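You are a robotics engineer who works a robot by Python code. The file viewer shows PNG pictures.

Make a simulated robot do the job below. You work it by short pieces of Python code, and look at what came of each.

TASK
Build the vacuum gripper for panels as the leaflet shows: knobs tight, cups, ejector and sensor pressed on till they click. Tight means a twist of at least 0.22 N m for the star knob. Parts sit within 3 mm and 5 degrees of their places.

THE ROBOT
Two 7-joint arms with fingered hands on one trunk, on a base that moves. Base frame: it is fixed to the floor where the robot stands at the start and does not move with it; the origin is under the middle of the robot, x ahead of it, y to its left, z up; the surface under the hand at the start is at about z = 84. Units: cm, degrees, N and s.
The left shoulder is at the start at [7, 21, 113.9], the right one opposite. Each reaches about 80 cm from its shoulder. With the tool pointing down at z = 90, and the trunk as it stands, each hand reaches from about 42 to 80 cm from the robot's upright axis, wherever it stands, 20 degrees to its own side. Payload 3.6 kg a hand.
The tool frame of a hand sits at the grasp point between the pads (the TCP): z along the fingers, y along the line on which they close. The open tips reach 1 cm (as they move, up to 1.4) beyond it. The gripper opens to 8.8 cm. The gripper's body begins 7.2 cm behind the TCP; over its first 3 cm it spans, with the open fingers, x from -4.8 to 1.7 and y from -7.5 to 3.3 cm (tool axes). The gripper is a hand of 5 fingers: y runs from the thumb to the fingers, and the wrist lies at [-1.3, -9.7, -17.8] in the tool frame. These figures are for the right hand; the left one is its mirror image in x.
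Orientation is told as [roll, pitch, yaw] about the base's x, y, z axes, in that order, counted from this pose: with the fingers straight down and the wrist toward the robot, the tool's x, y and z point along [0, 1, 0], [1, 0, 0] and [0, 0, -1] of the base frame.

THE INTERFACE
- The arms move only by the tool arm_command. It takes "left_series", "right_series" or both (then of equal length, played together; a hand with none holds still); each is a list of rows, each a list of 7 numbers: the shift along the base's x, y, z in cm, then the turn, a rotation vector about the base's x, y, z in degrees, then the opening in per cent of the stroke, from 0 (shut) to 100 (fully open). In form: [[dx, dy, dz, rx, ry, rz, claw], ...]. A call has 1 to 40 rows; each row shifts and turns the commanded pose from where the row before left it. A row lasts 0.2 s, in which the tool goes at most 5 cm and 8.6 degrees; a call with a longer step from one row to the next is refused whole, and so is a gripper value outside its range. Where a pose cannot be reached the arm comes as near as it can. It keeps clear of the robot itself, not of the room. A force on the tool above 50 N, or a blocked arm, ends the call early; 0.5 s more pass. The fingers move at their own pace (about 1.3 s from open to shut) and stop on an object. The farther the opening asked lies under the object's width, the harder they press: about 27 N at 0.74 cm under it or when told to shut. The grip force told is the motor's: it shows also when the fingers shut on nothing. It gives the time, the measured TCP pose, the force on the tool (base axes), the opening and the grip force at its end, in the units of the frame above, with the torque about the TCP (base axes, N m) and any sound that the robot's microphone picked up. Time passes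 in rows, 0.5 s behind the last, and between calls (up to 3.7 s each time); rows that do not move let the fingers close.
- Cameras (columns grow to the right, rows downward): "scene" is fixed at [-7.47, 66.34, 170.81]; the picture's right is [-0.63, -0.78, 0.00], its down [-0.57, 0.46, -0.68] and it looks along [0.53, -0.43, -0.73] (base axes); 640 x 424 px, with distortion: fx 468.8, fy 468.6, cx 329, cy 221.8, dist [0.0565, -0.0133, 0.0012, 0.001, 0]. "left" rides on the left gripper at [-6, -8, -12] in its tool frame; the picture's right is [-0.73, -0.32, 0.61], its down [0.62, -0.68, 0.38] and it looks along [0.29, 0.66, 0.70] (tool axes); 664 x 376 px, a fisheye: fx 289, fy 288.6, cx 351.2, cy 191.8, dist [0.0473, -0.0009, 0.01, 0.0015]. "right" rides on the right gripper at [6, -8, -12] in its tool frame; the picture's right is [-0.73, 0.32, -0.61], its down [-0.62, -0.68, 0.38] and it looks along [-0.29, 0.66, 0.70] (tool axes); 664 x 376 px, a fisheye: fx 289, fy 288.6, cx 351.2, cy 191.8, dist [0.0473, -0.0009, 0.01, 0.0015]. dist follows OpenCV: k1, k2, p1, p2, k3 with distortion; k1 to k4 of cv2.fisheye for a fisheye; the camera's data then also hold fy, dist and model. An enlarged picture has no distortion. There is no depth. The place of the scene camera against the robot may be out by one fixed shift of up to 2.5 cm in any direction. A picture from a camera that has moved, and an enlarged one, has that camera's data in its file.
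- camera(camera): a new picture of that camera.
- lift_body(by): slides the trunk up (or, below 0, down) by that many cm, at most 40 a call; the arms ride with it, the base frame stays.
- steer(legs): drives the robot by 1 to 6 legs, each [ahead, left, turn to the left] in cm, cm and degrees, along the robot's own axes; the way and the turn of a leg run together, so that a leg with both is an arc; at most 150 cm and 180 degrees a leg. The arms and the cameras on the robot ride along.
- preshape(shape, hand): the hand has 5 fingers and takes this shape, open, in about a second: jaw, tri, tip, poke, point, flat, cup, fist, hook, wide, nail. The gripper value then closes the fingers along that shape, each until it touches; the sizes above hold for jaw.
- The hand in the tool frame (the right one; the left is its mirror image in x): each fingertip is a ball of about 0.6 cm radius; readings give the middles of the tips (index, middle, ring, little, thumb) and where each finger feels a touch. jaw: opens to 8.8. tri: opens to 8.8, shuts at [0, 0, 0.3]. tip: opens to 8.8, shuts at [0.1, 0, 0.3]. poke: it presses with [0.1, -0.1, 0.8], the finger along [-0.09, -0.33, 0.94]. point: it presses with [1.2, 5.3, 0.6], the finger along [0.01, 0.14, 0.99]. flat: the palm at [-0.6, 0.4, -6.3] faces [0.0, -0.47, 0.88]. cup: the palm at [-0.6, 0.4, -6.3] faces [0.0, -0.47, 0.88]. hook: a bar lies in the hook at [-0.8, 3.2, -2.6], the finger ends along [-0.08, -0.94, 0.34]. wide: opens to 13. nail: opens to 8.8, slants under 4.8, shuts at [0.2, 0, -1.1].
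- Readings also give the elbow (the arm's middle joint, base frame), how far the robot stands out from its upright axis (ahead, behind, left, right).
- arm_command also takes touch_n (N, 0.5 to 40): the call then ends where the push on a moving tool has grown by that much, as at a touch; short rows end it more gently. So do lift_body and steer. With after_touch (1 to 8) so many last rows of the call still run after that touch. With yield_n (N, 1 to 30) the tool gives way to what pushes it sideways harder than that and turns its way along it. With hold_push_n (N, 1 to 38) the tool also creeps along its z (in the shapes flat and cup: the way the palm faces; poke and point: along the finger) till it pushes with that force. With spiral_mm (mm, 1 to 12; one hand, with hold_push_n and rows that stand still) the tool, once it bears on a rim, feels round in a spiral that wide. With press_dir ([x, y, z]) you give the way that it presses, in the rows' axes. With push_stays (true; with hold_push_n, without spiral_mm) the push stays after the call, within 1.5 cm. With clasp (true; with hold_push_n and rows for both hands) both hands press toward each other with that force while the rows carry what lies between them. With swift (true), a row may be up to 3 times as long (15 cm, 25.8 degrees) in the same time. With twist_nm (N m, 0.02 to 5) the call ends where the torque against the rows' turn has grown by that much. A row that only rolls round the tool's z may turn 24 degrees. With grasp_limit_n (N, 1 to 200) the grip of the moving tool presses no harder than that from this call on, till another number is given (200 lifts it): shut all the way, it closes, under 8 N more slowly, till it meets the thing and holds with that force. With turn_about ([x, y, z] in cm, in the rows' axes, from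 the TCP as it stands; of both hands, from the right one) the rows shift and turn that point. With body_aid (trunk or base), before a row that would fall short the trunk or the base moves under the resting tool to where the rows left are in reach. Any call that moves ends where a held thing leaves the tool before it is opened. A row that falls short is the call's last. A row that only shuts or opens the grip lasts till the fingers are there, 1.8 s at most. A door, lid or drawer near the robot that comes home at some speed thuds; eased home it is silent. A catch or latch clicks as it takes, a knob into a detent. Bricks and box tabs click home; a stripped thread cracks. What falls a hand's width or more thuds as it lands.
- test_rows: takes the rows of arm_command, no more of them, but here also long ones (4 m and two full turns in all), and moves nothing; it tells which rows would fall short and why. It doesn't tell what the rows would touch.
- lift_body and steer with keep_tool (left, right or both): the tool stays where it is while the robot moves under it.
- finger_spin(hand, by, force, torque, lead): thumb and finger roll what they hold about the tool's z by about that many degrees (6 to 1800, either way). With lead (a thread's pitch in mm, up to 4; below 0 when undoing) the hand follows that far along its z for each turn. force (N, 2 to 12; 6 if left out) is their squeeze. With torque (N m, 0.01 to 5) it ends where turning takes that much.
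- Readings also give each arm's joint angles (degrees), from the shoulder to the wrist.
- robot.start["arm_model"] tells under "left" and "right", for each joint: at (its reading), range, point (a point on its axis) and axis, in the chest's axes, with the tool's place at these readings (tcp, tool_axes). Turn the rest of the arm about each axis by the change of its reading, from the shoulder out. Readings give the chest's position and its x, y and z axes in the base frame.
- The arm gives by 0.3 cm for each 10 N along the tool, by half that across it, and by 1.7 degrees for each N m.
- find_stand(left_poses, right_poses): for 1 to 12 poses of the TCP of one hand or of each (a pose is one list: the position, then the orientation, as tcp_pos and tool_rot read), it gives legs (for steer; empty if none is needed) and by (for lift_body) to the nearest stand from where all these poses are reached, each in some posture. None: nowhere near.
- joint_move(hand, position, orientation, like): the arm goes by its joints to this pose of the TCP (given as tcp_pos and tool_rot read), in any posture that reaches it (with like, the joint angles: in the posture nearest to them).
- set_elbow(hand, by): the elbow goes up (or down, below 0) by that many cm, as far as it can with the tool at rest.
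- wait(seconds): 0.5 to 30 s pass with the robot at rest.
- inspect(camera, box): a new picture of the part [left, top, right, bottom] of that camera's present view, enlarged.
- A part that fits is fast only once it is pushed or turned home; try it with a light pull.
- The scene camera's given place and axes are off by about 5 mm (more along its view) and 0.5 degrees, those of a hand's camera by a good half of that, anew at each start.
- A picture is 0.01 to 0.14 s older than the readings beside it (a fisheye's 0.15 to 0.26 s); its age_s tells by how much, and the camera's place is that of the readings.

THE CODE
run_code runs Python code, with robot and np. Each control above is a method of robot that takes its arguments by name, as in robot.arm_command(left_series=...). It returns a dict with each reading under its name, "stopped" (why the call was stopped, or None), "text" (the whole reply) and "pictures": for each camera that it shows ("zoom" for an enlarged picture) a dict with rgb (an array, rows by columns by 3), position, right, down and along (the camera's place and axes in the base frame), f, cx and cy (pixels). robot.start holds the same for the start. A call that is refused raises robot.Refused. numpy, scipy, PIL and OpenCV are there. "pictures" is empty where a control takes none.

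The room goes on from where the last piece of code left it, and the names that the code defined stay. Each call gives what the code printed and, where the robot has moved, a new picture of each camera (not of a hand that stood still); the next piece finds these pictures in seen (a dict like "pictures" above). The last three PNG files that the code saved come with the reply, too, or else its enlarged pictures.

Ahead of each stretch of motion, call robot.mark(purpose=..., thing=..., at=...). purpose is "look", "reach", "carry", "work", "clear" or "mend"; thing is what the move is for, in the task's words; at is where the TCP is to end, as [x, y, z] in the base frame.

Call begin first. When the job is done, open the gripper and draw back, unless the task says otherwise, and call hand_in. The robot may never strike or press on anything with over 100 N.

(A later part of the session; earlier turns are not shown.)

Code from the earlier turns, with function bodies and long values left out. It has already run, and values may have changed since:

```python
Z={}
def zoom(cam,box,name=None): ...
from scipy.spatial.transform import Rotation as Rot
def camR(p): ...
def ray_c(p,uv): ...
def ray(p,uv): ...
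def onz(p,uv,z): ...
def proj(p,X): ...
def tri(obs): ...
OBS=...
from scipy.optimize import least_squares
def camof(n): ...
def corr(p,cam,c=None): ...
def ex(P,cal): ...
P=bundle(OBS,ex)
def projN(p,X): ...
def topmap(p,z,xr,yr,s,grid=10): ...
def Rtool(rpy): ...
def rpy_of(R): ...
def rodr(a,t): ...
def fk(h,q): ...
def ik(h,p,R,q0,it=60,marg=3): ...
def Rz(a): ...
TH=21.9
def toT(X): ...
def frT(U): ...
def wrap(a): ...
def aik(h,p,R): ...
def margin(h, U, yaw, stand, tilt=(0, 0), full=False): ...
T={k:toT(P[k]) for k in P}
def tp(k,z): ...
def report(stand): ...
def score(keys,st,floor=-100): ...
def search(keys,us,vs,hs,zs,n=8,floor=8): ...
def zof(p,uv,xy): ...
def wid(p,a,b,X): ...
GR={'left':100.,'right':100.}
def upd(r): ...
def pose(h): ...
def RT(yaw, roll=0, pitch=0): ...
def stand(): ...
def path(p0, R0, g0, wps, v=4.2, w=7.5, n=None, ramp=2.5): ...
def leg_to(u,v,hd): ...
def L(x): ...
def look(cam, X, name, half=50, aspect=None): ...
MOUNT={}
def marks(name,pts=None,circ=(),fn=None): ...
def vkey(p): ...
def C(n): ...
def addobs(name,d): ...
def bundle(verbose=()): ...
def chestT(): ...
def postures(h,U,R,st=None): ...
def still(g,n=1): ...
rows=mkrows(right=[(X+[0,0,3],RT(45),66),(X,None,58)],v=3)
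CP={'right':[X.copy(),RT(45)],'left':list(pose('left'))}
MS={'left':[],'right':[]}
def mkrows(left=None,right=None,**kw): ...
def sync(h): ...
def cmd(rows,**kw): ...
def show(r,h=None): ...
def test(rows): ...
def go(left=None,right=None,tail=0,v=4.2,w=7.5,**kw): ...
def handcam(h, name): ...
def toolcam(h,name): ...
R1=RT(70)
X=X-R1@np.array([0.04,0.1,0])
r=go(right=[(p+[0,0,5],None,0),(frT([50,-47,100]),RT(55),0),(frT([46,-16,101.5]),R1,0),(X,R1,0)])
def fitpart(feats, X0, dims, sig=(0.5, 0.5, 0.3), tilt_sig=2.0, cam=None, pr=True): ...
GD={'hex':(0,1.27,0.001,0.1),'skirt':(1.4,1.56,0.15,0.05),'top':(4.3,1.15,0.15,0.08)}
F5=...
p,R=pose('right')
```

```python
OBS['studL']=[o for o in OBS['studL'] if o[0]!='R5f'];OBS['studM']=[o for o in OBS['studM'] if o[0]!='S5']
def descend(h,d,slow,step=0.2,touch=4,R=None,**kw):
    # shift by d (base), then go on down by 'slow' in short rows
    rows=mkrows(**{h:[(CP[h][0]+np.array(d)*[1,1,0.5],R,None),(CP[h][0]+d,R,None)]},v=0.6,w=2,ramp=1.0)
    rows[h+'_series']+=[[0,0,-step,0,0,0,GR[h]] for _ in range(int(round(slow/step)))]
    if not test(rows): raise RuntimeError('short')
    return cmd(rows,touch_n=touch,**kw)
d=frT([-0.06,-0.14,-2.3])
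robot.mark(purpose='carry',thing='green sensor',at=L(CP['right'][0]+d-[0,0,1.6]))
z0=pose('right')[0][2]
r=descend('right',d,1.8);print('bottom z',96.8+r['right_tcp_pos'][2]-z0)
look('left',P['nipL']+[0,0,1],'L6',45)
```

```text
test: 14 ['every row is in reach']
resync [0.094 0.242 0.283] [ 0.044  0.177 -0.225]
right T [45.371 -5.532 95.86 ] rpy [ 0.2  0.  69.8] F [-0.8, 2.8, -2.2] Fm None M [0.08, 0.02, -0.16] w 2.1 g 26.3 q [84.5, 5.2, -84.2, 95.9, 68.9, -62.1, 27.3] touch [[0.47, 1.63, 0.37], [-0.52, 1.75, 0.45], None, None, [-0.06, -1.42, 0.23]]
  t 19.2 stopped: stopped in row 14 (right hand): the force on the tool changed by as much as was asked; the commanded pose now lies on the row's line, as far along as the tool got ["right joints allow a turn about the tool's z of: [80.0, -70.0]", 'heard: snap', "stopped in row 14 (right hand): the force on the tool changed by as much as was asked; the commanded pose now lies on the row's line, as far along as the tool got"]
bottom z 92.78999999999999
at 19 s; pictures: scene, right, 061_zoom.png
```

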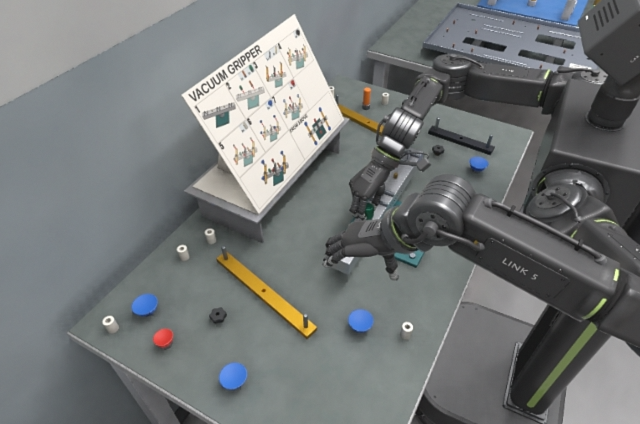

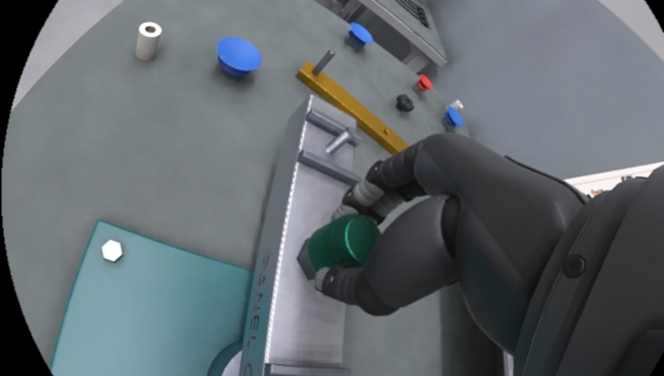

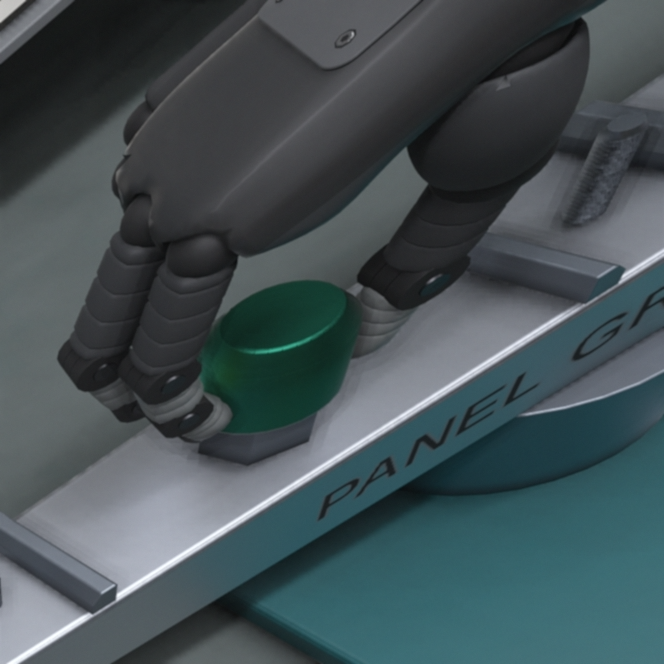

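```python
def pull(h,n=5,step=0.05,touch=3.5):
    z0=pose(h)[0][2]
    r=cmd({h+'_series':[[0,0,step,0,0,0,GR[h]] for _ in range(n)]+still(GR[h],2)},touch_n=touch)
    print('rose',round(r[h+'_tcp_pos'][2]-z0,2));return r
robot.mark(purpose='work',thing='green sensor',at=L(CP['right'][0]))
r=pull('right')
look('left',P['nipL']+[0,0,1],'L7',30)
```

```text
resync [ 0.022  0.002 -0.23 ] [ 0.003 -0.1   -0.   ]
right T [45.393 -5.53  95.88 ] rpy [ 0.1  0.  69.8] F [-0.4, 2.9, -1.1] Fm None M [0.08, 0.03, -0.04] w 1.98 g 27.4 q [84.5, 5.3, -84.1, 95.9, 68.9, -62.1, 27.2] touch [[0.67, 1.33, 0.26], [-0.4, 1.54, 0.35], None, None, [-0.13, -1.52, 0.18]]
  t 21.0 stopped: stopped in row 6 (right hand): the force on the tool changed by as much as was asked; the commanded pose now lies on the row's line, as far along as the tool got ["right joints allow a turn about the tool's z of: [80.0, -70.0]", "stopped in row 6 (right hand): the force on the tool changed by as much as was asked; the commanded pose now lies on the row's line, as far along as the tool got"]
rose 0.02
at 21 s; pictures: scene, 064_zoom.png
```

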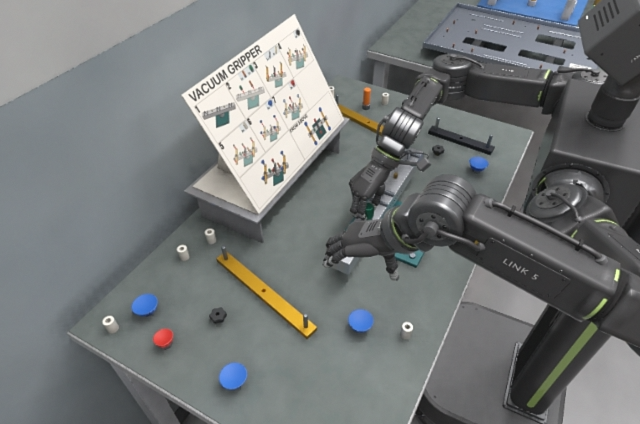

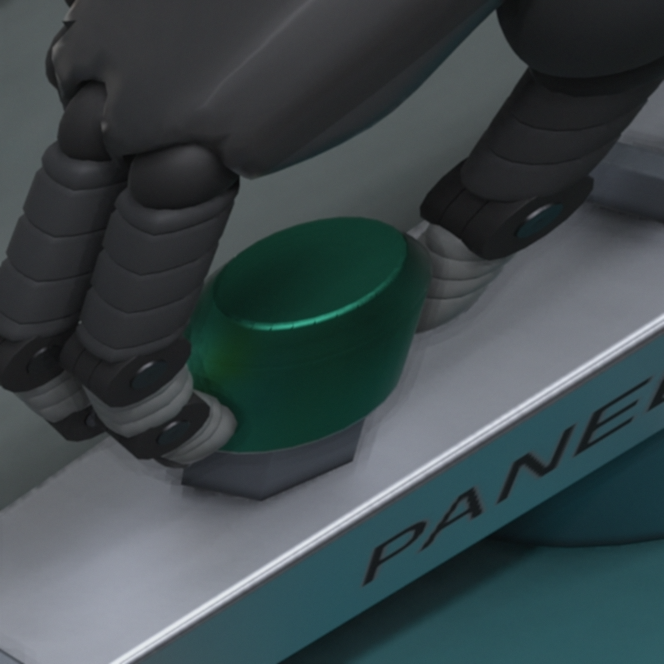

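```python
def release(h,g,tail=1):
    return cmd({h+'_series':still(g,tail)})
p=CP['right'][0]
robot.mark(purpose='clear',thing='green sensor',at=L(p+[0,0,5]))
release('right',52)
X=P['orange']+[0,0,4]
robot.mark(purpose='reach',thing='orange ejector',at=L(P['orange']-[0,0,2.4]))
print(margin('right',toT(X),30,stand(),full=True),margin('right',toT(X)-[0,0,6.4],30,stand(),full=True))
r=go(right=[(p+[0,0,4.5],None,52),(frT([48,-25,103]),RT(60),52),(frT([59,-51,101]),RT(42),55),(X,RT(30),55)])
look('right',P['orange']-[0,0,3],'R8',60);handcam('right','R8');marks('R8')
zoom('right',[200,30,460,290],'R8b');marks('R8b')
look('scene',P['orange'],'S8',53);marks('S8')
```

```text
dev [-0.127 -0.154 -0.11 ] [ 0.003 -0.1    0.2  ]
right T [45.267 -5.684 95.77 ] rpy [ 0.  0. 70.] F [0.9, 0.2, -0.2] Fm [0.19, 1.14, -0.11] M [0.01, 0.01, 0.04] w 4.68 g 0.0 q [84.6, 5.2, -84.1, 95.8, 69.2, -62.2, 26.9] touch None
  t 22.7 stopped: None ["right joints allow a turn about the tool's z of: [80.0, -70.0]"]
(np.float64(33.74081187826033), array([ 100.913,   49.634, -112.637,   59.115,  119.211,  -47.259,  -26.461]), array([ 28.629, -42.801,   3.041])) (np.float64(35.01134711135177), array([  92.013,   48.785, -109.846,   57.011,  119.275,  -41.587,  -29.696]), array([ 29.19 , -42.439,  -0.215]))
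test: 19 ['every row is in reach']
dev [-0.137 -0.171 -0.043] [ 0.079 -0.062  0.   ]
right T [ 70.407 -58.859  95.16 ] rpy [ 0.  -0.1 30. ] F [0.8, -0.4, 0.7] Fm None M [-0.02, 0.01, -0.03] w 4.81 g 0.0 q [81.7, 53.0, -76.1, 62.0, 94.8, -59.0, -21.0] touch None
  t 27.2 stopped: None ["right joints allow a turn about the tool's z of: [110.0, -30.0]"]
R8 orange [472.7 257.4]; 
R8b orange [299.9 578.7]; R8b slvE [468.8 480.1]; R8b ybRpin1 [374.7 389.6]; 
S8 orange [322.4 210. ]; S8 slvD [431.7 242.4]; S8 ybRhole [329.1 408.3]; S8 knobR2 [564.2 286.8]; S8 slvE [112.2 203.6]; S8 ybRpin1 [146.3 239.6];
at 27 s; pictures: scene, right, R8.png, R8b.png, S8.png
```

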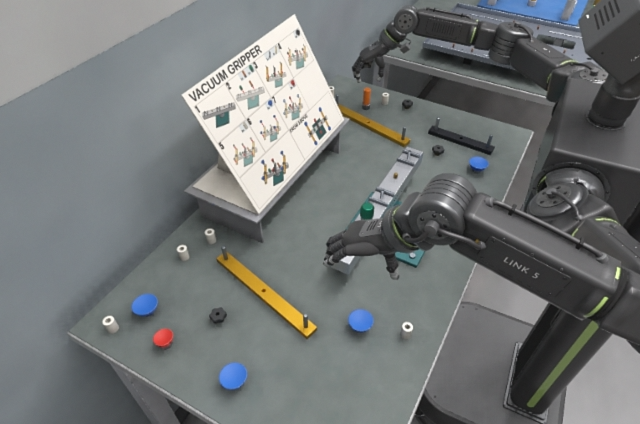

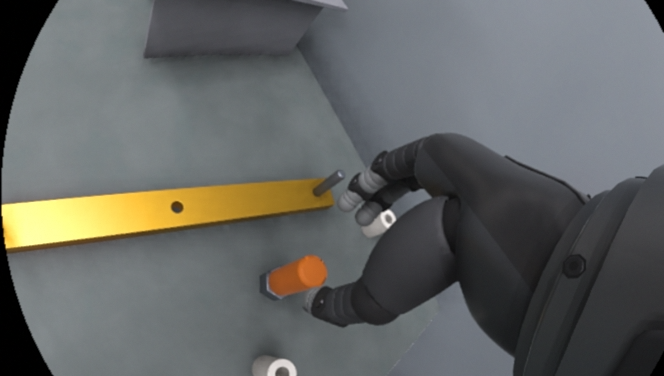

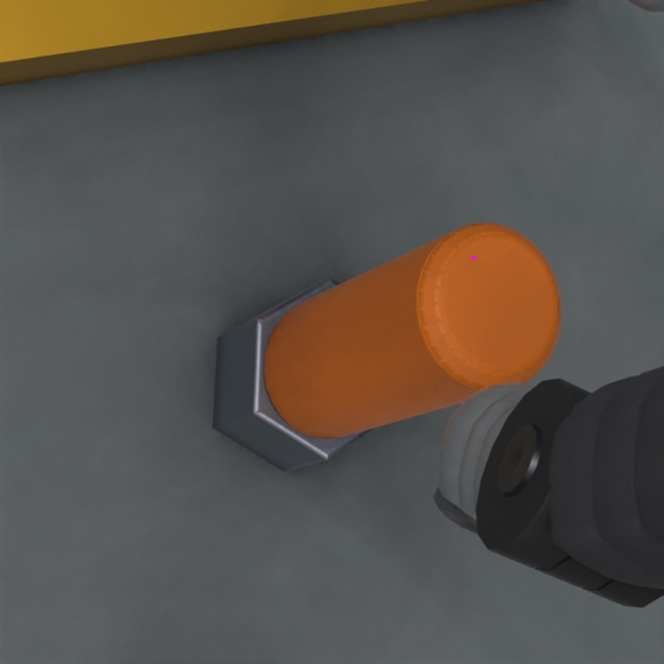

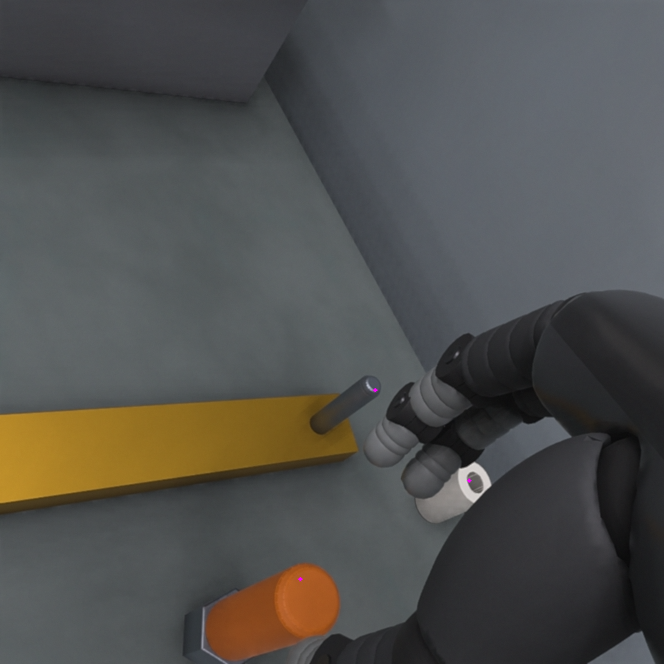

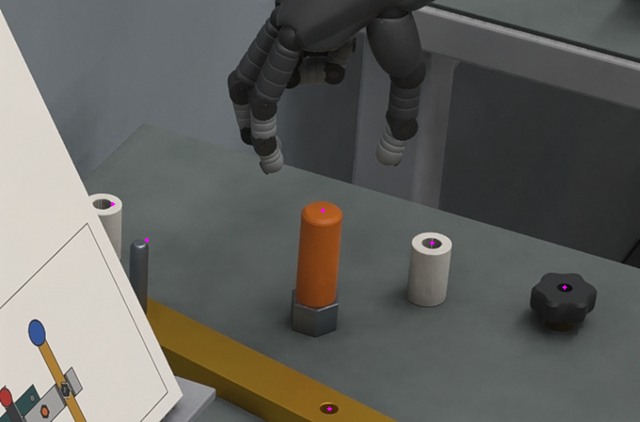

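```python
OBS['orange']=[('S8',(322,210)),('R8',(496,301))]
addobs('R8b',{'ybRpin1':(372,384),'slvE':(475,482)});addobs('S8',{'slvE':(102,204),'ybRpin1':(140,242)})
Z['R8f']=seen['right'];addobs('R8f',{'ybRhole':(177,207.3)})
zoom('right',[230,310,330,376],'R8c');marks('R8c')
bundle(verbose=('nipR','orange','slvE','slvD','ybRpin1','ybRpin2','ybRhole','bbhole'))
OD={'hex':(0,1.39,0.001,0.05),'hext':(1.55,1.36,0.1,0.05),'cyl':(1.55,1.1,0.1,0.05),'top':(6.7,0.9,0.3,0.1)}
x=fitpart([('R8','h','hex',[(218,336),(214,428),(286,472)]),('R8','h','hext',[(259,320),(255,412),(327,458)]),('R8','s','cyl',[(360,275),(420,247),(400,419),(440,408)]),('R8','p','top',[(496,301)]),
 ('S8','p','top',[(322,210)]),('S8','h','hex',[(292,328),(317,337),(337,328)]),('S8','s','cyl',[(299,260),(340,260)])],np.r_[P['orange'][:2],83.85],OD,sig=(1,1,.1),tilt_sig=0.05)
```

```text
R8c slvD [347.  535.2]; 
{'scene': array([-0.159, -1.044, -0.984,  0.092,  0.574, -0.302]), 'left': array([-0.131, -0.053,  0.149, -0.003, -0.097,  0.14 ]), 'right': array([-0.034, -0.156,  0.432,  0.05 , -0.038, -0.019])} 15.1 94
nipR [ 45.439 -22.452  94.109] [0.7, 1.3, 0.7, 0.4]
orange [ 70.855 -59.386  90.736] [0.0, 0.0]
slvD [ 66.569 -64.904  87.118] [0.3, 2.8]
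ybRpin2 [ 53.064 -47.999  89.347] [0.3, 1.6, 0.1]
ybRhole [ 65.942 -50.883  85.082] [0.6, 0.5, 0.5, 0.4]
green [ 52.584 -64.425  88.17 ] [3.7, 0.4, 0.9]
bbhole [ 37.874 -57.139  85.079] [0.4, 1.0, 0.5]
ybRpin1 [ 78.732 -53.695  89.351] [0.3, 1.6]
slvE [ 84.119 -59.415  87.117] [0.2, 0.6]
part bottom [ 70.923 -59.436  83.86 ] tilt(T) [-0.015 -0.009] {'hex': array([-0. ,  1.4]), 'hext': array([1.6 , 1.35]), 'cyl': array([1.55, 1.08]), 'top': array([6.79, 0.9 ])} cost 9.1
at 27 s; pictures: R8c.png
```

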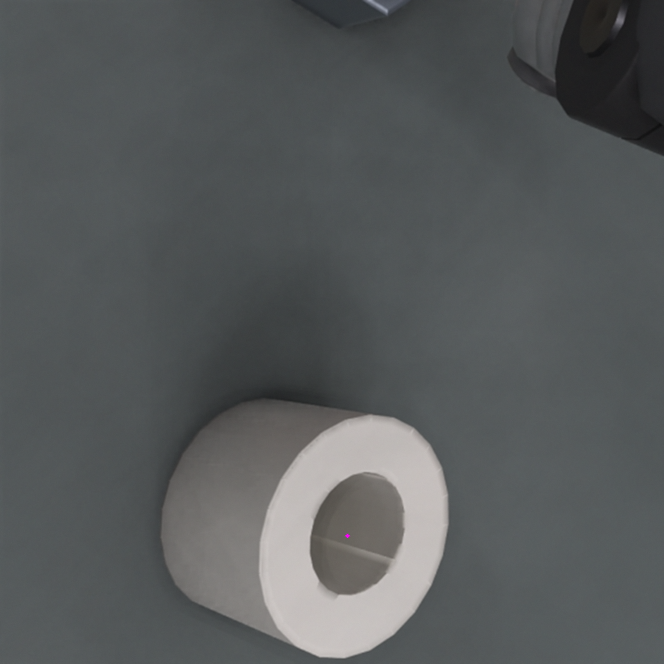

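```python
addobs('R8c',{'slvD':(357,533)})
def truepose(h,name):
    q=C(name);t=toolcam(h,name);R=camR(q)@camR(t).T;return q['position']-R@t['position'],R
def anchor(h,name):
    p,R=truepose(h,name);pm,Rm=pose(h);print('true',toT(p),'CP',toT(CP[h][0]),'read',toT(pm),rpy_of(Rz(-TH)@R))
    CP[h][0]=np.r_[0.75*p[:2]+0.25*CP[h][0][:2],0.5*p[2]+0.5*CP[h][0][2]]
anchor('right','R8')
X=np.r_[x[:2],88.3]-RT(30)@np.array([0.0,0.08,0])
robot.mark(purpose='reach',thing='orange ejector',at=L(X))
def grasp(h,X,R,g,above=3.5,v=3,**kw):
    p=CP[h][0];w=[(X,R,g)]
    if p[2]-X[2]>above+0.7: w=[(X+[0,0,above],R,g)]+w
    rows=mkrows(**{h:w},v=v);rows[h+'_series']+=still(g)+still(0)
    if not test(rows): raise RuntimeError('short')
    r=cmd(rows,**kw);print(r[h+'_fingertips']);return r
r=grasp('right',X,RT(30),48)
look('right',X-[0,0,2],'R9',70);handcam('right','R9');look('scene',P['orange'],'S9',53)
```

```text
true [ 70.39  -58.828  95.144] CP [ 70.51  -58.73   95.193] read [ 70.407 -58.859  95.16 ] [ 0.036 -0.09  30.021]
test: 7 ['every row is in reach']
dev [ 0.01  -0.256  0.06 ] [0.062 0.079 0.1  ]
right T [ 70.865 -59.732  88.36 ] rpy [ 0.1  0.  30.1] F [0.0, 0.1, 0.1] Fm [-0.14, 0.17, 0.2] M [-0.02, 0.03, 0.0] w 1.06 g 18.7 q [74.0, 50.8, -74.6, 57.0, 95.8, -52.8, -27.0] touch [[0.83, 1.12, 0.4], [-0.5, 0.81, 0.59], None, None, [0.06, -1.02, 0.17]]
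  t 31.6 stopped: None ["right joints allow a turn about the tool's z of: [120.0, -20.0]"]
[[0.93, 1.41, 0.34], [-0.85, 1.03, 0.34], [-2.07, -0.35, -5.49], [-3.1, -0.51, -5.9], [0.08, -1.27, 0.23]]
at 32 s; pictures: scene, right, 076_zoom.png, 077_zoom.png
```

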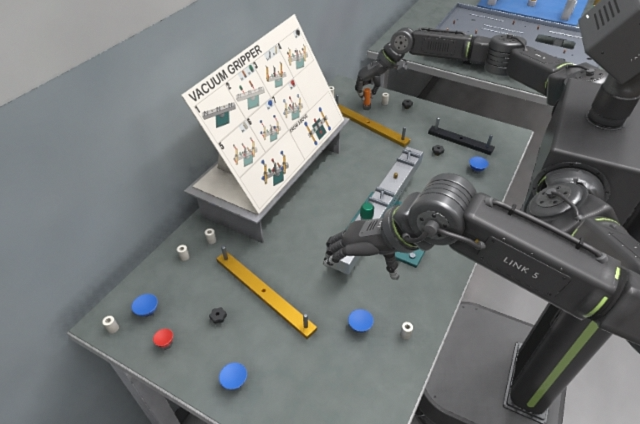

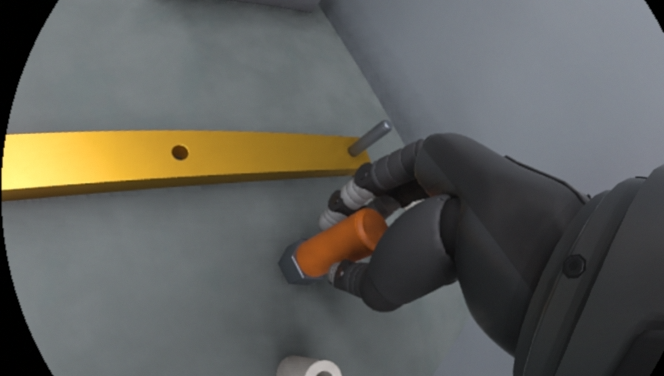

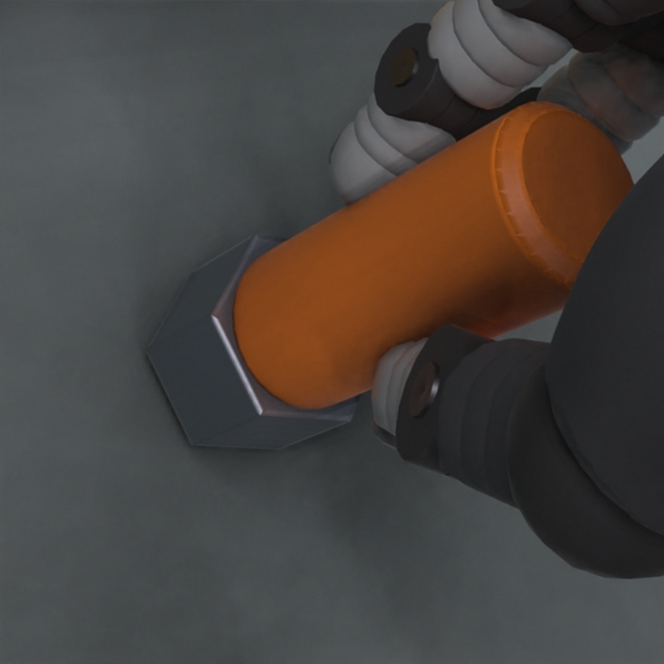

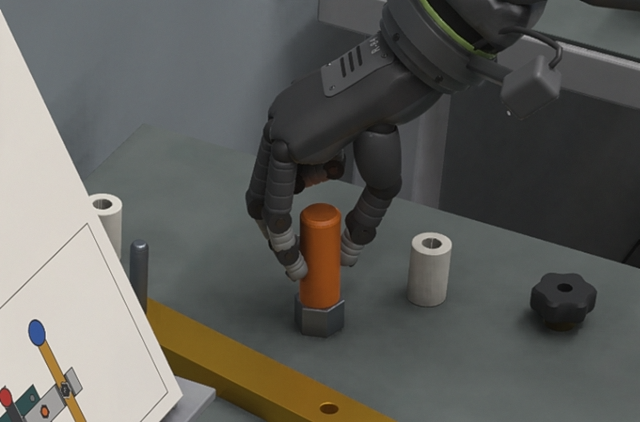

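```python
R1=RT(75);X=P['nipR']+[0,0,7.0]
print(margin('right',toT(X),75,stand(),full=True))
robot.mark(purpose='carry',thing='orange ejector',at=L(X-[0,0,3.9]))
p=CP['right'][0]
r=go(right=[(p+[0,0,6],None,0),(frT([59,-51,101.5]),RT(50),0),(frT([47.5,-32,103]),RT(72),0),(X,R1,0)],grasp_limit_n=15)
print(r['right_fingertips'])
look('right',X-[0,0,3.2],'R10',70);handcam('right','R10');marks('R10',['nipR'])
look('left',X-[0,0,3],'L10',30);handcam('left','L10');marks('L10',['nipR'])
look('scene',X-[0,0,3],'S10',53);marks('S10',['nipR'])
```

```text
(np.float64(28.58125883574303), array([ 117.728,   32.427, -111.746,  115.419,  104.425,  -38.425,    7.234]), array([ 31.598, -35.331,  11.762]))
test: 16 ['every row is in reach']
dev [ 0.241 -0.06  -0.149] [0.199 0.024 0.   ]
right T [ 45.68  -22.512 100.96 ] rpy [ 0.  -0.2 75. ] F [-0.4, -0.5, -1.0] Fm None M [-0.03, -0.01, 0.0] w 1.28 g 10.4 q [90.0, 36.0, -79.6, 117.0, 87.8, -62.7, 11.2] touch [[0.64, 1.03, 0.36], [-0.47, 0.66, 0.45], None, None, [0.01, -1.14, 0.18]]
  t 36.1 stopped: None ["right joints allow a turn about the tool's z of: [140.0, -80.0]"]
[[0.78, 1.32, 0.43], [-0.66, 0.94, 0.31], [-2.07, -0.35, -5.49], [-3.1, -0.51, -5.9], [0.04, -1.4, 0.21]]
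R10 nipR [224.4 350.5]; 
L10 nipR [590.5 472.6]; 
S10 nipR [308.2 286.2];
at 36 s; pictures: scene, right, R10.png, L10.png, S10.png
```

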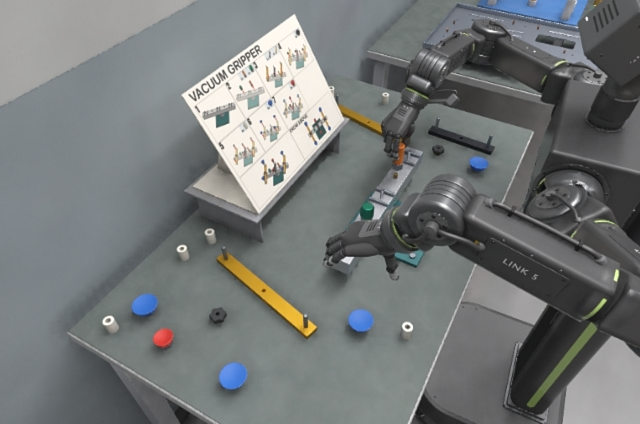

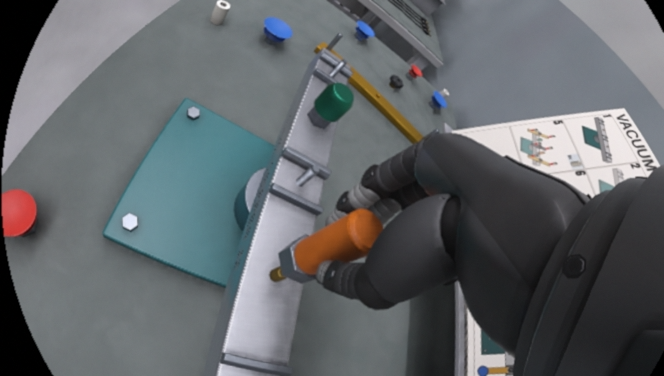

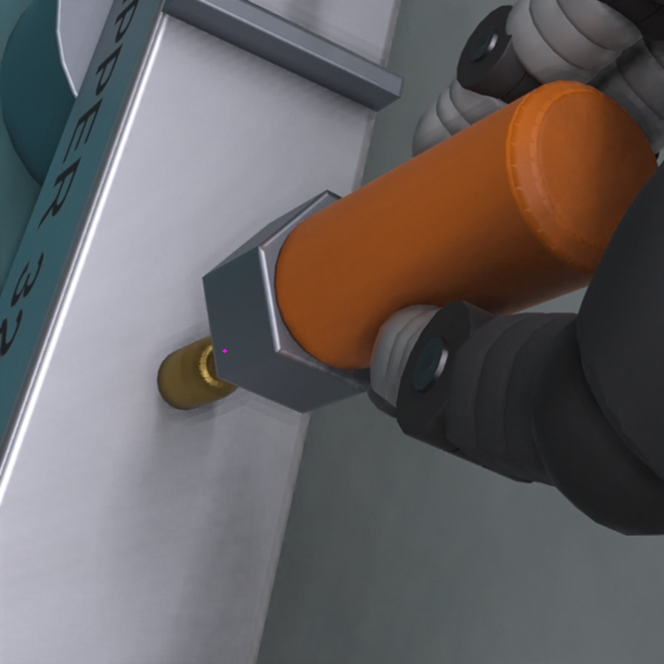

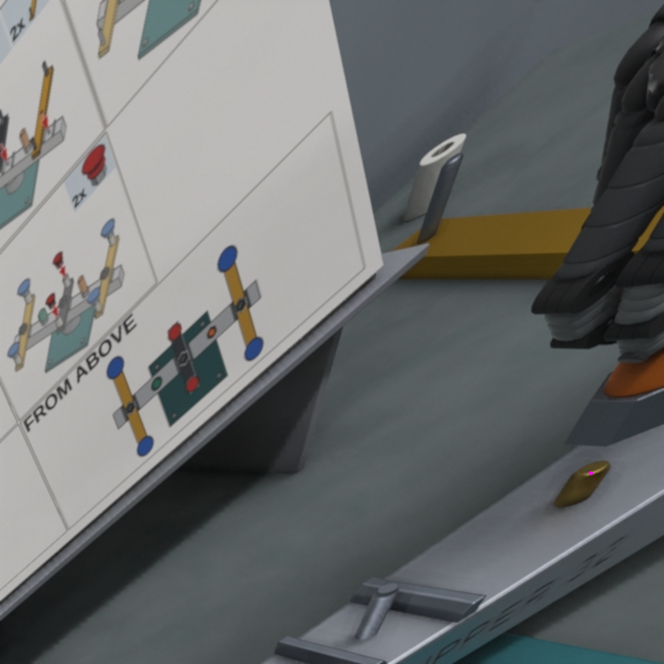

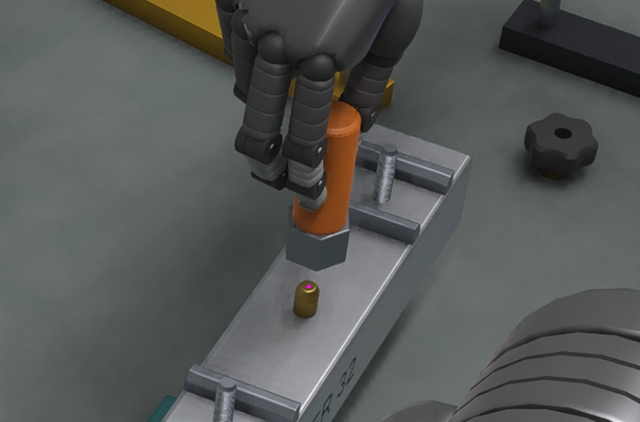

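```python
Z['R10f']=seen['right']
addobs('R10f',{'boltL':(194,112.5),'boltR':(130,222),'studM':(316,170)});addobs('L10',{'nipR':(592,470),'slvE':(443,150),'ybRpin1':(456,157)})
OBS['nipRb']=[('R10',(183,381)),('S10',(305,310)),('S_b1',(275,224))]
bundle(verbose=('nipR','nipRb','studM'))
OD={'hex':(0,1.4,0.001,0.02),'hext':(1.6,1.35,0.03,0.03),'cyl':(1.55,1.09,0.1,0.03),'top':(6.8,0.9,0.05,0.1)}
F=[('R10','h','hex',[(203,278),(218,379),(303,412)]),('R10','h','hext',[(260,247),(277,351),(329,191)]),('R10','s','cyl',[(400,166),(480,120),(540,303),(570,292)]),
('S10','h','hex',[(286,259),(316,270),(346,260)]),('S10','h','hext',[(319,238),(349,229)]),('S10','s','cyl',[(359,140),(352,205),(294,212)])]
for sel in('R','RS'):
    x=fitpart([f for f in F if f[0][0] in sel],P['nipR']+[0,0,2.4],OD,sig=(1,1,.2),tilt_sig=6);print(sel,toT(x[:3]-P['nipR']))
anchor('right','R10')
```

```text
{'scene': array([-0.173, -1.016, -1.03 ,  0.096,  0.56 , -0.321]), 'left': array([-0.135, -0.049,  0.174, -0.024, -0.105,  0.152]), 'right': array([-0.004, -0.136,  0.466,  0.076, -0.038, -0.021])} 16.7 104
studM [ 45.548 -14.06   95.404] [0.2, 1.0, 1.1, 0.3, 1.0, 1.5, 0.8]
nipR [ 45.486 -22.493  94.051] [0.8, 1.1, 0.7, 0.4, 1.0]
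green [ 52.639 -64.45   88.143] [3.8, 0.4, 0.9]
nipRb [ 45.517 -22.615  92.651] [0.0, 0.7, 0.7]
part bottom [ 45.336 -22.39   96.504] tilt(T) [-1.418  0.672] {'hex': array([-0.  ,  1.39]), 'hext': array([1.62, 1.36]), 'cyl': array([1.55, 1.09]), 'top': array([6.8, 0.9])} cost 3.2
R [-0.15   0.103  2.453]
part bottom [ 45.412 -22.317  96.33 ] tilt(T) [-0.887  0.159] {'hex': array([-0. ,  1.4]), 'hext': array([1.66, 1.36]), 'cyl': array([1.55, 1.09]), 'top': array([6.8, 0.9])} cost 9.3
RS [-0.075  0.175  2.279]
true [ 45.779 -22.517 100.98 ] CP [ 45.499 -22.467 101.072] read [ 45.68  -22.512 100.96 ] [-0.034 -0.116 75.147]
at 36 s; pictures: none, as the robot has not moved
```

```python
d=frT([0.12,-0.2,-1.9])
robot.mark(purpose='carry',thing='orange ejector',at=L(CP['right'][0]+d-[0,0,1.8]))
z0=pose('right')[0][2]
r=descend('right',d,2.2,touch=5);print('bottom z',96.4+r['right_tcp_pos'][2]-z0)
look('scene',P['nipR'],'S11',53);look('right',P['nipR'],'R11',70)
```

```text
test: 16 ['every row is in reach']
resync [-0.073  0.086  0.414] [ 0.149  0.018 -0.1  ]
right T [ 45.755 -22.618  97.34 ] rpy [ 0.  -0.2 74.9] F [2.5, -1.0, -1.8] Fm None M [0.0, -0.02, -0.02] w 1.28 g 15.1 q [86.0, 36.8, -81.9, 118.2, 82.8, -60.0, 11.4] touch [[0.69, 1.06, 0.29], [-0.38, 0.73, 0.61], None, None, [0.04, -1.08, 0.16]]
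  t 40.1 stopped: stopped in row 16 (right hand): the force on the tool changed by as much as was asked; the commanded pose now lies on the row's line, as far along as the tool got ["right joints allow a turn about the tool's z of: [150.0, -90.0]", 'heard: snap', "stopped in row 16 (right hand): the force on the tool changed by as much as was asked; the commanded pose now lies on the row's line, as far along as the tool got"]
bottom z 92.78000000000002
at 40 s; pictures: scene, right, 087_zoom.png, 088_zoom.png
```

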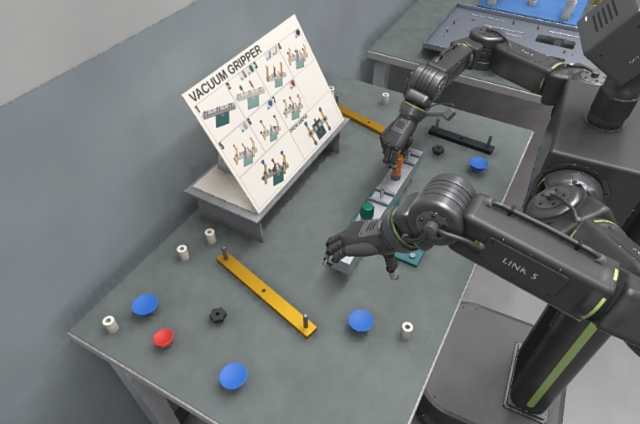

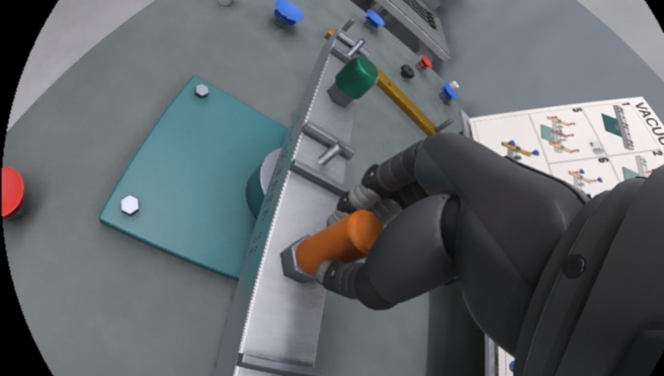

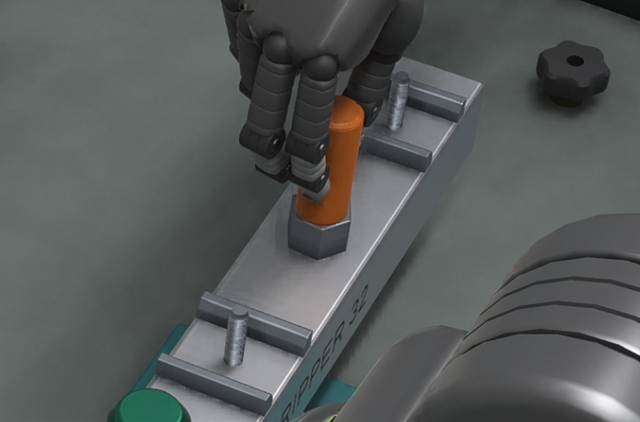

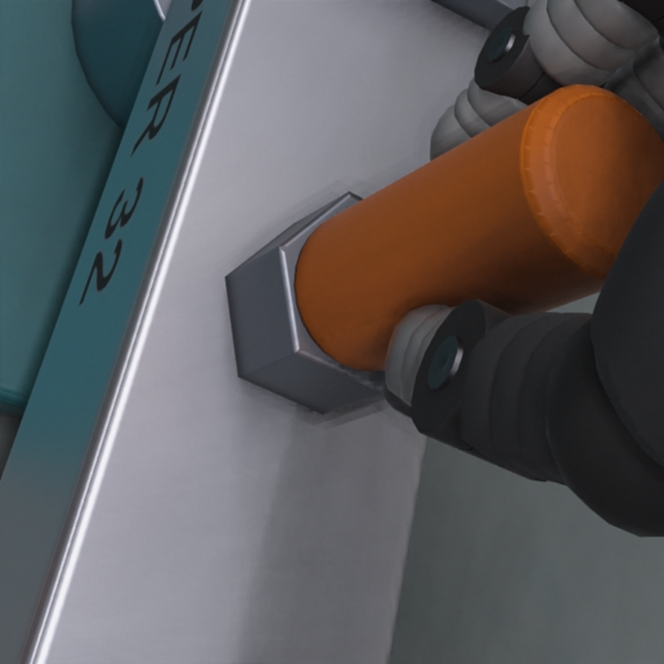

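```python
robot.mark(purpose='work',thing='orange ejector',at=L(CP['right'][0]))
r=pull('right',n=7)
for a,b in(('ybRpin2','ybRpin1'),('bbpin2','bbpin1'),('ybLpin2','ybLpin1'),('studR','studL')):
    d=T[b]-T[a];print(a,np.degrees(np.arctan2(d[1],d[0])),np.linalg.norm(d),(T[a]+T[b])/2)
print(T['ybRhole'],T['bbhole'],T['ybLhole'])
```

```text
resync [ 0.017 -0.039 -0.33 ] [0.099 0.012 0.   ]
right T [ 45.772 -22.657  97.36 ] rpy [-0.  -0.3 74.9] F [2.4, 0.0, -2.2] Fm None M [0.03, -0.04, 0.01] w 1.26 g 14.6 q [85.9, 37.0, -81.8, 118.2, 82.8, -60.0, 11.2] touch [[0.7, 0.96, 0.27], [-0.43, 0.71, 0.53], None, None, [0.02, -1.19, 0.19]]
  t 42.0 stopped: stopped in row 7 (right hand): the force on the tool changed by as much as was asked; the commanded pose now lies on the row's line, as far along as the tool got ["right joints allow a turn about the tool's z of: [150.0, -90.0]", "stopped in row 7 (right hand): the force on the tool changed by as much as was asked; the commanded pose now lies on the row's line, as far along as the tool got"]
rose 0.02
ybRpin2 -12.51262511142426 26.31267387610486 [ 65.961 -50.863  89.319]
bbpin2 -3.0097232942273586 16.400837786460045 [ 37.914 -57.106  89.318]
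ybLpin2 -13.720233296494126 26.313294376027333 [58.666 18.364 89.318]
studR 90.00802267732038 33.96944381521071 [ 45.54  -14.054  95.409]
[ 65.998 -50.896  85.05 ] [ 37.922 -57.169  85.047] [58.73  18.374 85.048]
at 42 s; pictures: scene
```

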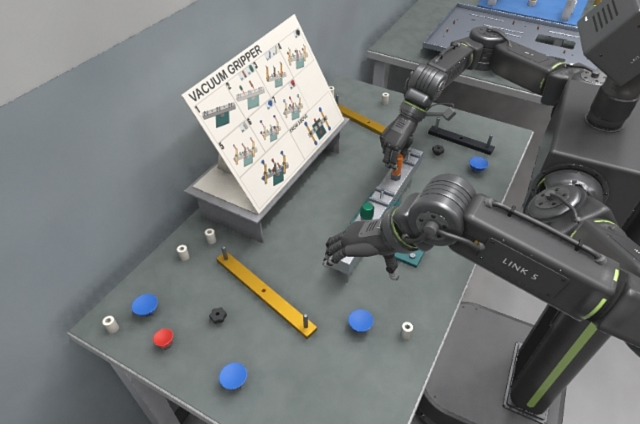

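```python
p=CP['right'][0]
robot.mark(purpose='clear',thing='orange ejector',at=L(p+[0,0,5]))
release('right',45)
X=np.r_[P['bbhole'][:2],89.5];R1=RT(87)
robot.mark(purpose='reach',thing='black bar',at=L(X-[0,0,4.45]))
r=go(right=[(p+[0,0,4.6],None,45),(frT([43,-36,102.5]),RT(80),58),(frT([38.5,-54,95]),R1,58),(X,R1,58)])
zoom('right',[160,130,420,376],'R12');handcam('right','R12');marks('R12')
Z['R12f']=seen['right']
```

```text
dev [-0.029  0.141 -0.03 ] [-0.099 -0.012  0.1  ]
right T [ 45.743 -22.516  97.33 ] rpy [ 0.  -0.2 75. ] F [-0.6, 0.3, 0.8] Fm [0.8, 0.38, -0.45] M [-0.02, 0.0, 0.03] w 3.94 g 0.1 q [85.9, 36.8, -81.8, 118.1, 82.9, -60.0, 11.2] touch None
  t 43.8 stopped: None ["right joints allow a turn about the tool's z of: [150.0, -90.0]"]
test: 14 ['every row is in reach']
dev [-0.161 -0.002 -0.01 ] [-0.473 -0.163  0.2  ]
right T [ 37.761 -57.17   89.49 ] rpy [ 0.   0.5 87.2] F [0.9, -1.1, -0.4] Fm None M [-0.02, -0.02, 0.02] w 5.04 g 0.0 q [65.6, 98.2, -80.6, 121.6, 121.1, -60.2, -73.0] touch None
  t 47.9 stopped: None ["right joints allow a turn about the tool's z of: [60.0, -30.0]"]
R12 bbpin2 [212.2  69.1]; R12 knobR1 [578.  171.9]; R12 bbhole [407.6 315.1];
at 48 s; pictures: scene, right, R12.png
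```

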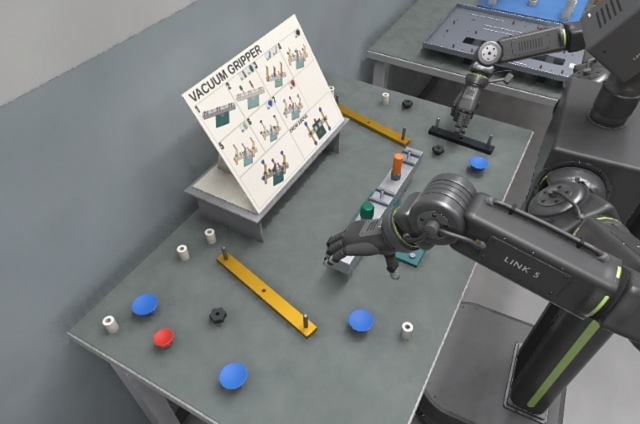

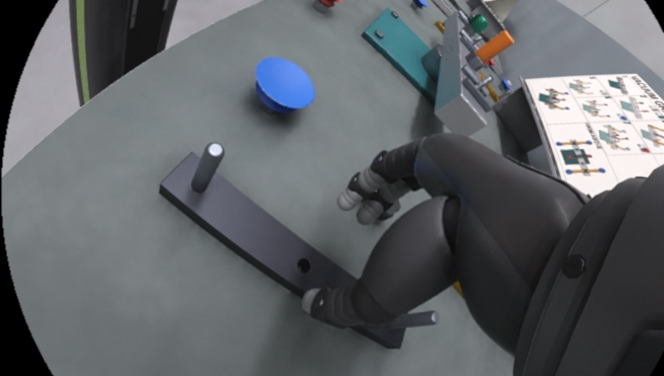

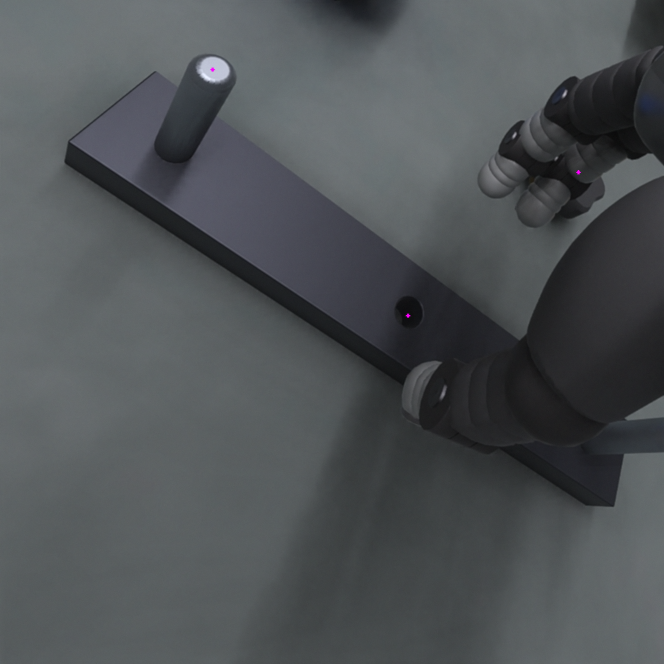

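```python
addobs('R12',{'bbpin2':(213,69),'bbhole':(410,312)});addobs('R12f',{'bbpin1':(436,318)})
bundle(verbose=('bbhole','bbpin1','bbpin2'));anchor('right','R12')
s=C('R12');print([toT(onz(s,uv,T['bbhole'][2])) for uv in[(156,71),(69,141)]],zof(s,(66,163),onz(s,(69,141),T['bbhole'][2])))
X=np.r_[P['bbhole'][:2],T['bbhole'][2]+0.02]
robot.mark(purpose='reach',thing='black bar',at=L(X))
r=grasp('right',X,RT(87),52,v=2,grasp_limit_n=200)
zoom('right',[160,100,420,360],'R13');handcam('right','R13');marks('R13');look('scene',P['bbhole'],'S13',53)
```

```text
{'scene': array([-0.192, -1.036, -1.004,  0.1  ,  0.56 , -0.286]), 'left': array([-0.151, -0.067,  0.186,  0.004, -0.114,  0.167]), 'right': array([-0.04 , -0.149,  0.452,  0.076,  0.042,  0.088])} 816.3 107
bbpin2 [ 29.725 -56.668  89.342] [0.3, 0.4, 0.2]
green [ 52.625 -64.411  88.171] [4.0, 0.4, 0.9]
bbhole [ 37.921 -57.082  85.096] [0.6, 0.9, 0.8, 0.3]
bbpin1 [ 46.123 -57.495  89.345] [0.1, 0.9, 0.7, 487.9]
true [ 37.851 -57.164  89.58 ] CP [ 37.882 -57.169  89.498] read [ 37.761 -57.17   89.49 ] [ 0.076  0.416 87.033]
[array([ 28.074, -55.081,  85.096]), array([ 27.916, -58.02 ,  85.096])] (np.float64(83.68), np.float64(0.02))
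test: 7 ['every row is in reach']
dev [ 0.033  0.126 -0.006] [-0.316 -0.003  0.2  ]
right T [ 37.955 -56.957  85.11 ] rpy [ 0.1  0.3 87.2] F [-0.8, -1.0, -1.0] Fm [-0.09, -0.13, 0.07] M [0.02, 0.03, 0.05] w 2.01 g 26.9 q [61.4, 95.0, -84.6, 118.8, 119.2, -53.9, -76.9] touch [[0.71, 1.42, 0.43], [-0.89, 1.27, 0.37], None, None, [0.0, -1.6, 0.2]]
  t 51.2 stopped: None ["right joints allow a turn about the tool's z of: [40.0, -40.0]"]
[[0.71, 1.59, 0.25], [-0.88, 1.68, 0.22], [-2.17, -0.63, -5.22], [-2.98, -0.68, -5.7], [-0.03, -1.96, 0.25]]
R13 knobR1 [661.7 189.2]; R13 bbhole [488.  345.3];
at 51 s; pictures: scene, right, R13.png
```

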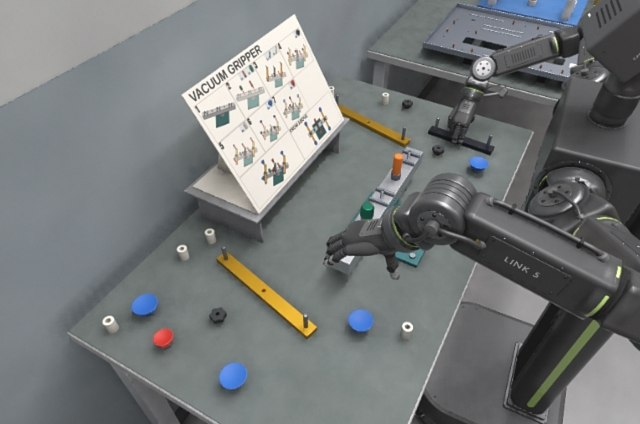

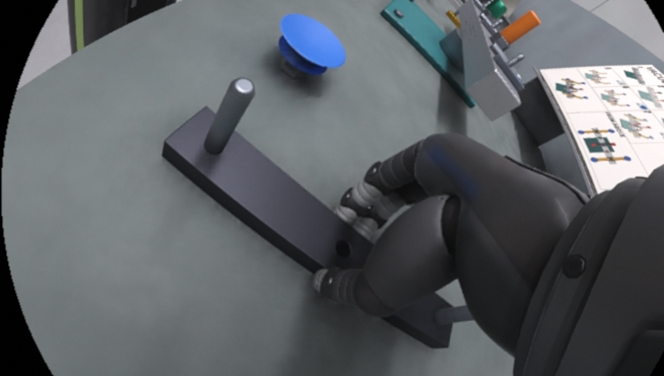

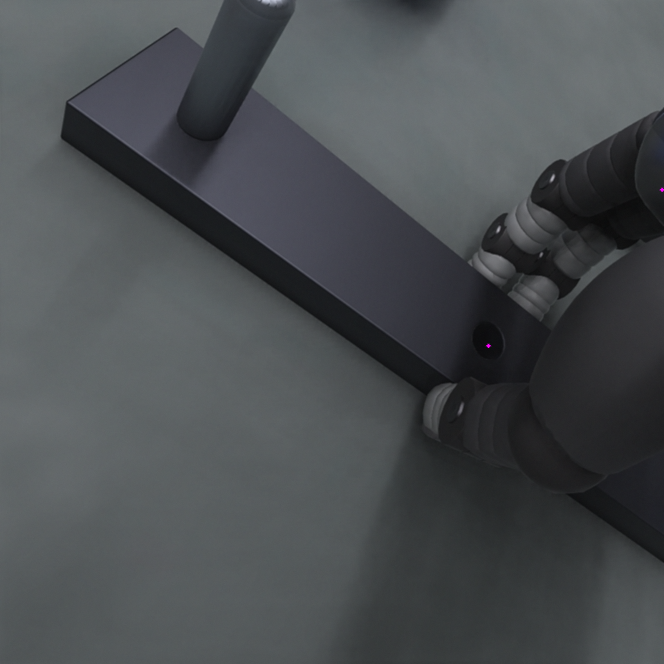

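```python
OBS['bbpin1']=[o for o in OBS['bbpin1'] if o[0]!='R12f'];bundle()
R1=RT(90);X=np.r_[P['studM'][:2],98.6]
robot.mark(purpose='carry',thing='black bar',at=L(np.r_[X[:2],94.4]))
p=CP['right'][0]
r=go(right=[(p+[0,0,5],None,0),(frT([40,-50,99]),R1,0),(frT([44,-33,103.5]),R1,0),(frT([45.5,-17,103.5]),R1,0),(X+[0,0,2.2],R1,0),(X,R1,0)],v=3.6,tail=2)
print(r['right_fingertips'])
zoom('right',[160,70,440,370],'R14');handcam('right','R14');marks('R14')
look('left',X-[0,0,2],'L14',60);handcam('left','L14');marks('L14')
look('scene',X-[0,0,1],'S14',60);marks('S14')
```

```text
{'scene': array([-0.182, -1.019, -1.008,  0.097,  0.57 , -0.321]), 'left': array([-0.137, -0.049,  0.173, -0.021, -0.099,  0.154]), 'right': array([-0.017, -0.143,  0.452,  0.074, -0.031, -0.007])} 17.1 106
green [ 52.617 -64.424  88.161] [3.9, 0.4, 0.9]
test: 21 ['every row is in reach']
dev [-0.072  0.203  0.   ] [ 0.074 -0.186 -0.2  ]
right T [ 45.466 -13.848  98.6  ] rpy [-0.2  0.  89.8] F [-0.4, 0.2, -2.4] Fm [0.17, -0.12, -2.65] M [0.04, 0.0, -0.03] w 1.96 g 27.6 q [88.5, 20.0, -83.4, 102.7, 92.0, -59.2, -3.9] touch [[0.66, 1.35, 0.39], [-0.88, 1.41, 0.21], None, None, [-0.09, -1.69, 0.2]]
  t 56.1 stopped: None ["right joints allow a turn about the tool's z of: [130.0, -70.0]"]
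[[0.72, 1.63, 0.43], [-0.88, 1.68, 0.22], [-2.12, -0.39, -5.53], [-3.03, -0.57, -5.9], [-0.06, -2.01, 0.16]]
R14 studL [514.2 127.2]; R14 nipL [448.3 236.6]; R14 studM [388.4 385.4]; R14 boltL [157.1 175.3]; R14 knobL [622.8 170.7]; R14 redA [663.1 154.4]; R14 blueB [575.8  55.5]; R14 ybLhole [574.4 200. ]; R14 ybLpin2 [522.   61.8]; R14 blueD [394.2  19. ]; 
L14 studL [175.1 659.1]; L14 nipL [290.8 592.8]; L14 studM [440.  479.9]; L14 nipR [609.6 380.9]; L14 ybRhole [626.2 182. ]; L14 slvE [487.7 117.9]; L14 ybRpin1 [497.4 125.5]; L14 nipRb [594.1 404.7]; 
S14 nipL [233.6 389. ]; S14 studM [317.1 248.3]; S14 nipR [389.5 162.9]; S14 studR [460.9  40.5]; S14 boltR [587.7 398.6]; S14 knobR1 [615.3  26.8]; S14 nipRb [386.6 183.5];
at 56 s; pictures: scene, right, R14.png, L14.png, S14.png
```

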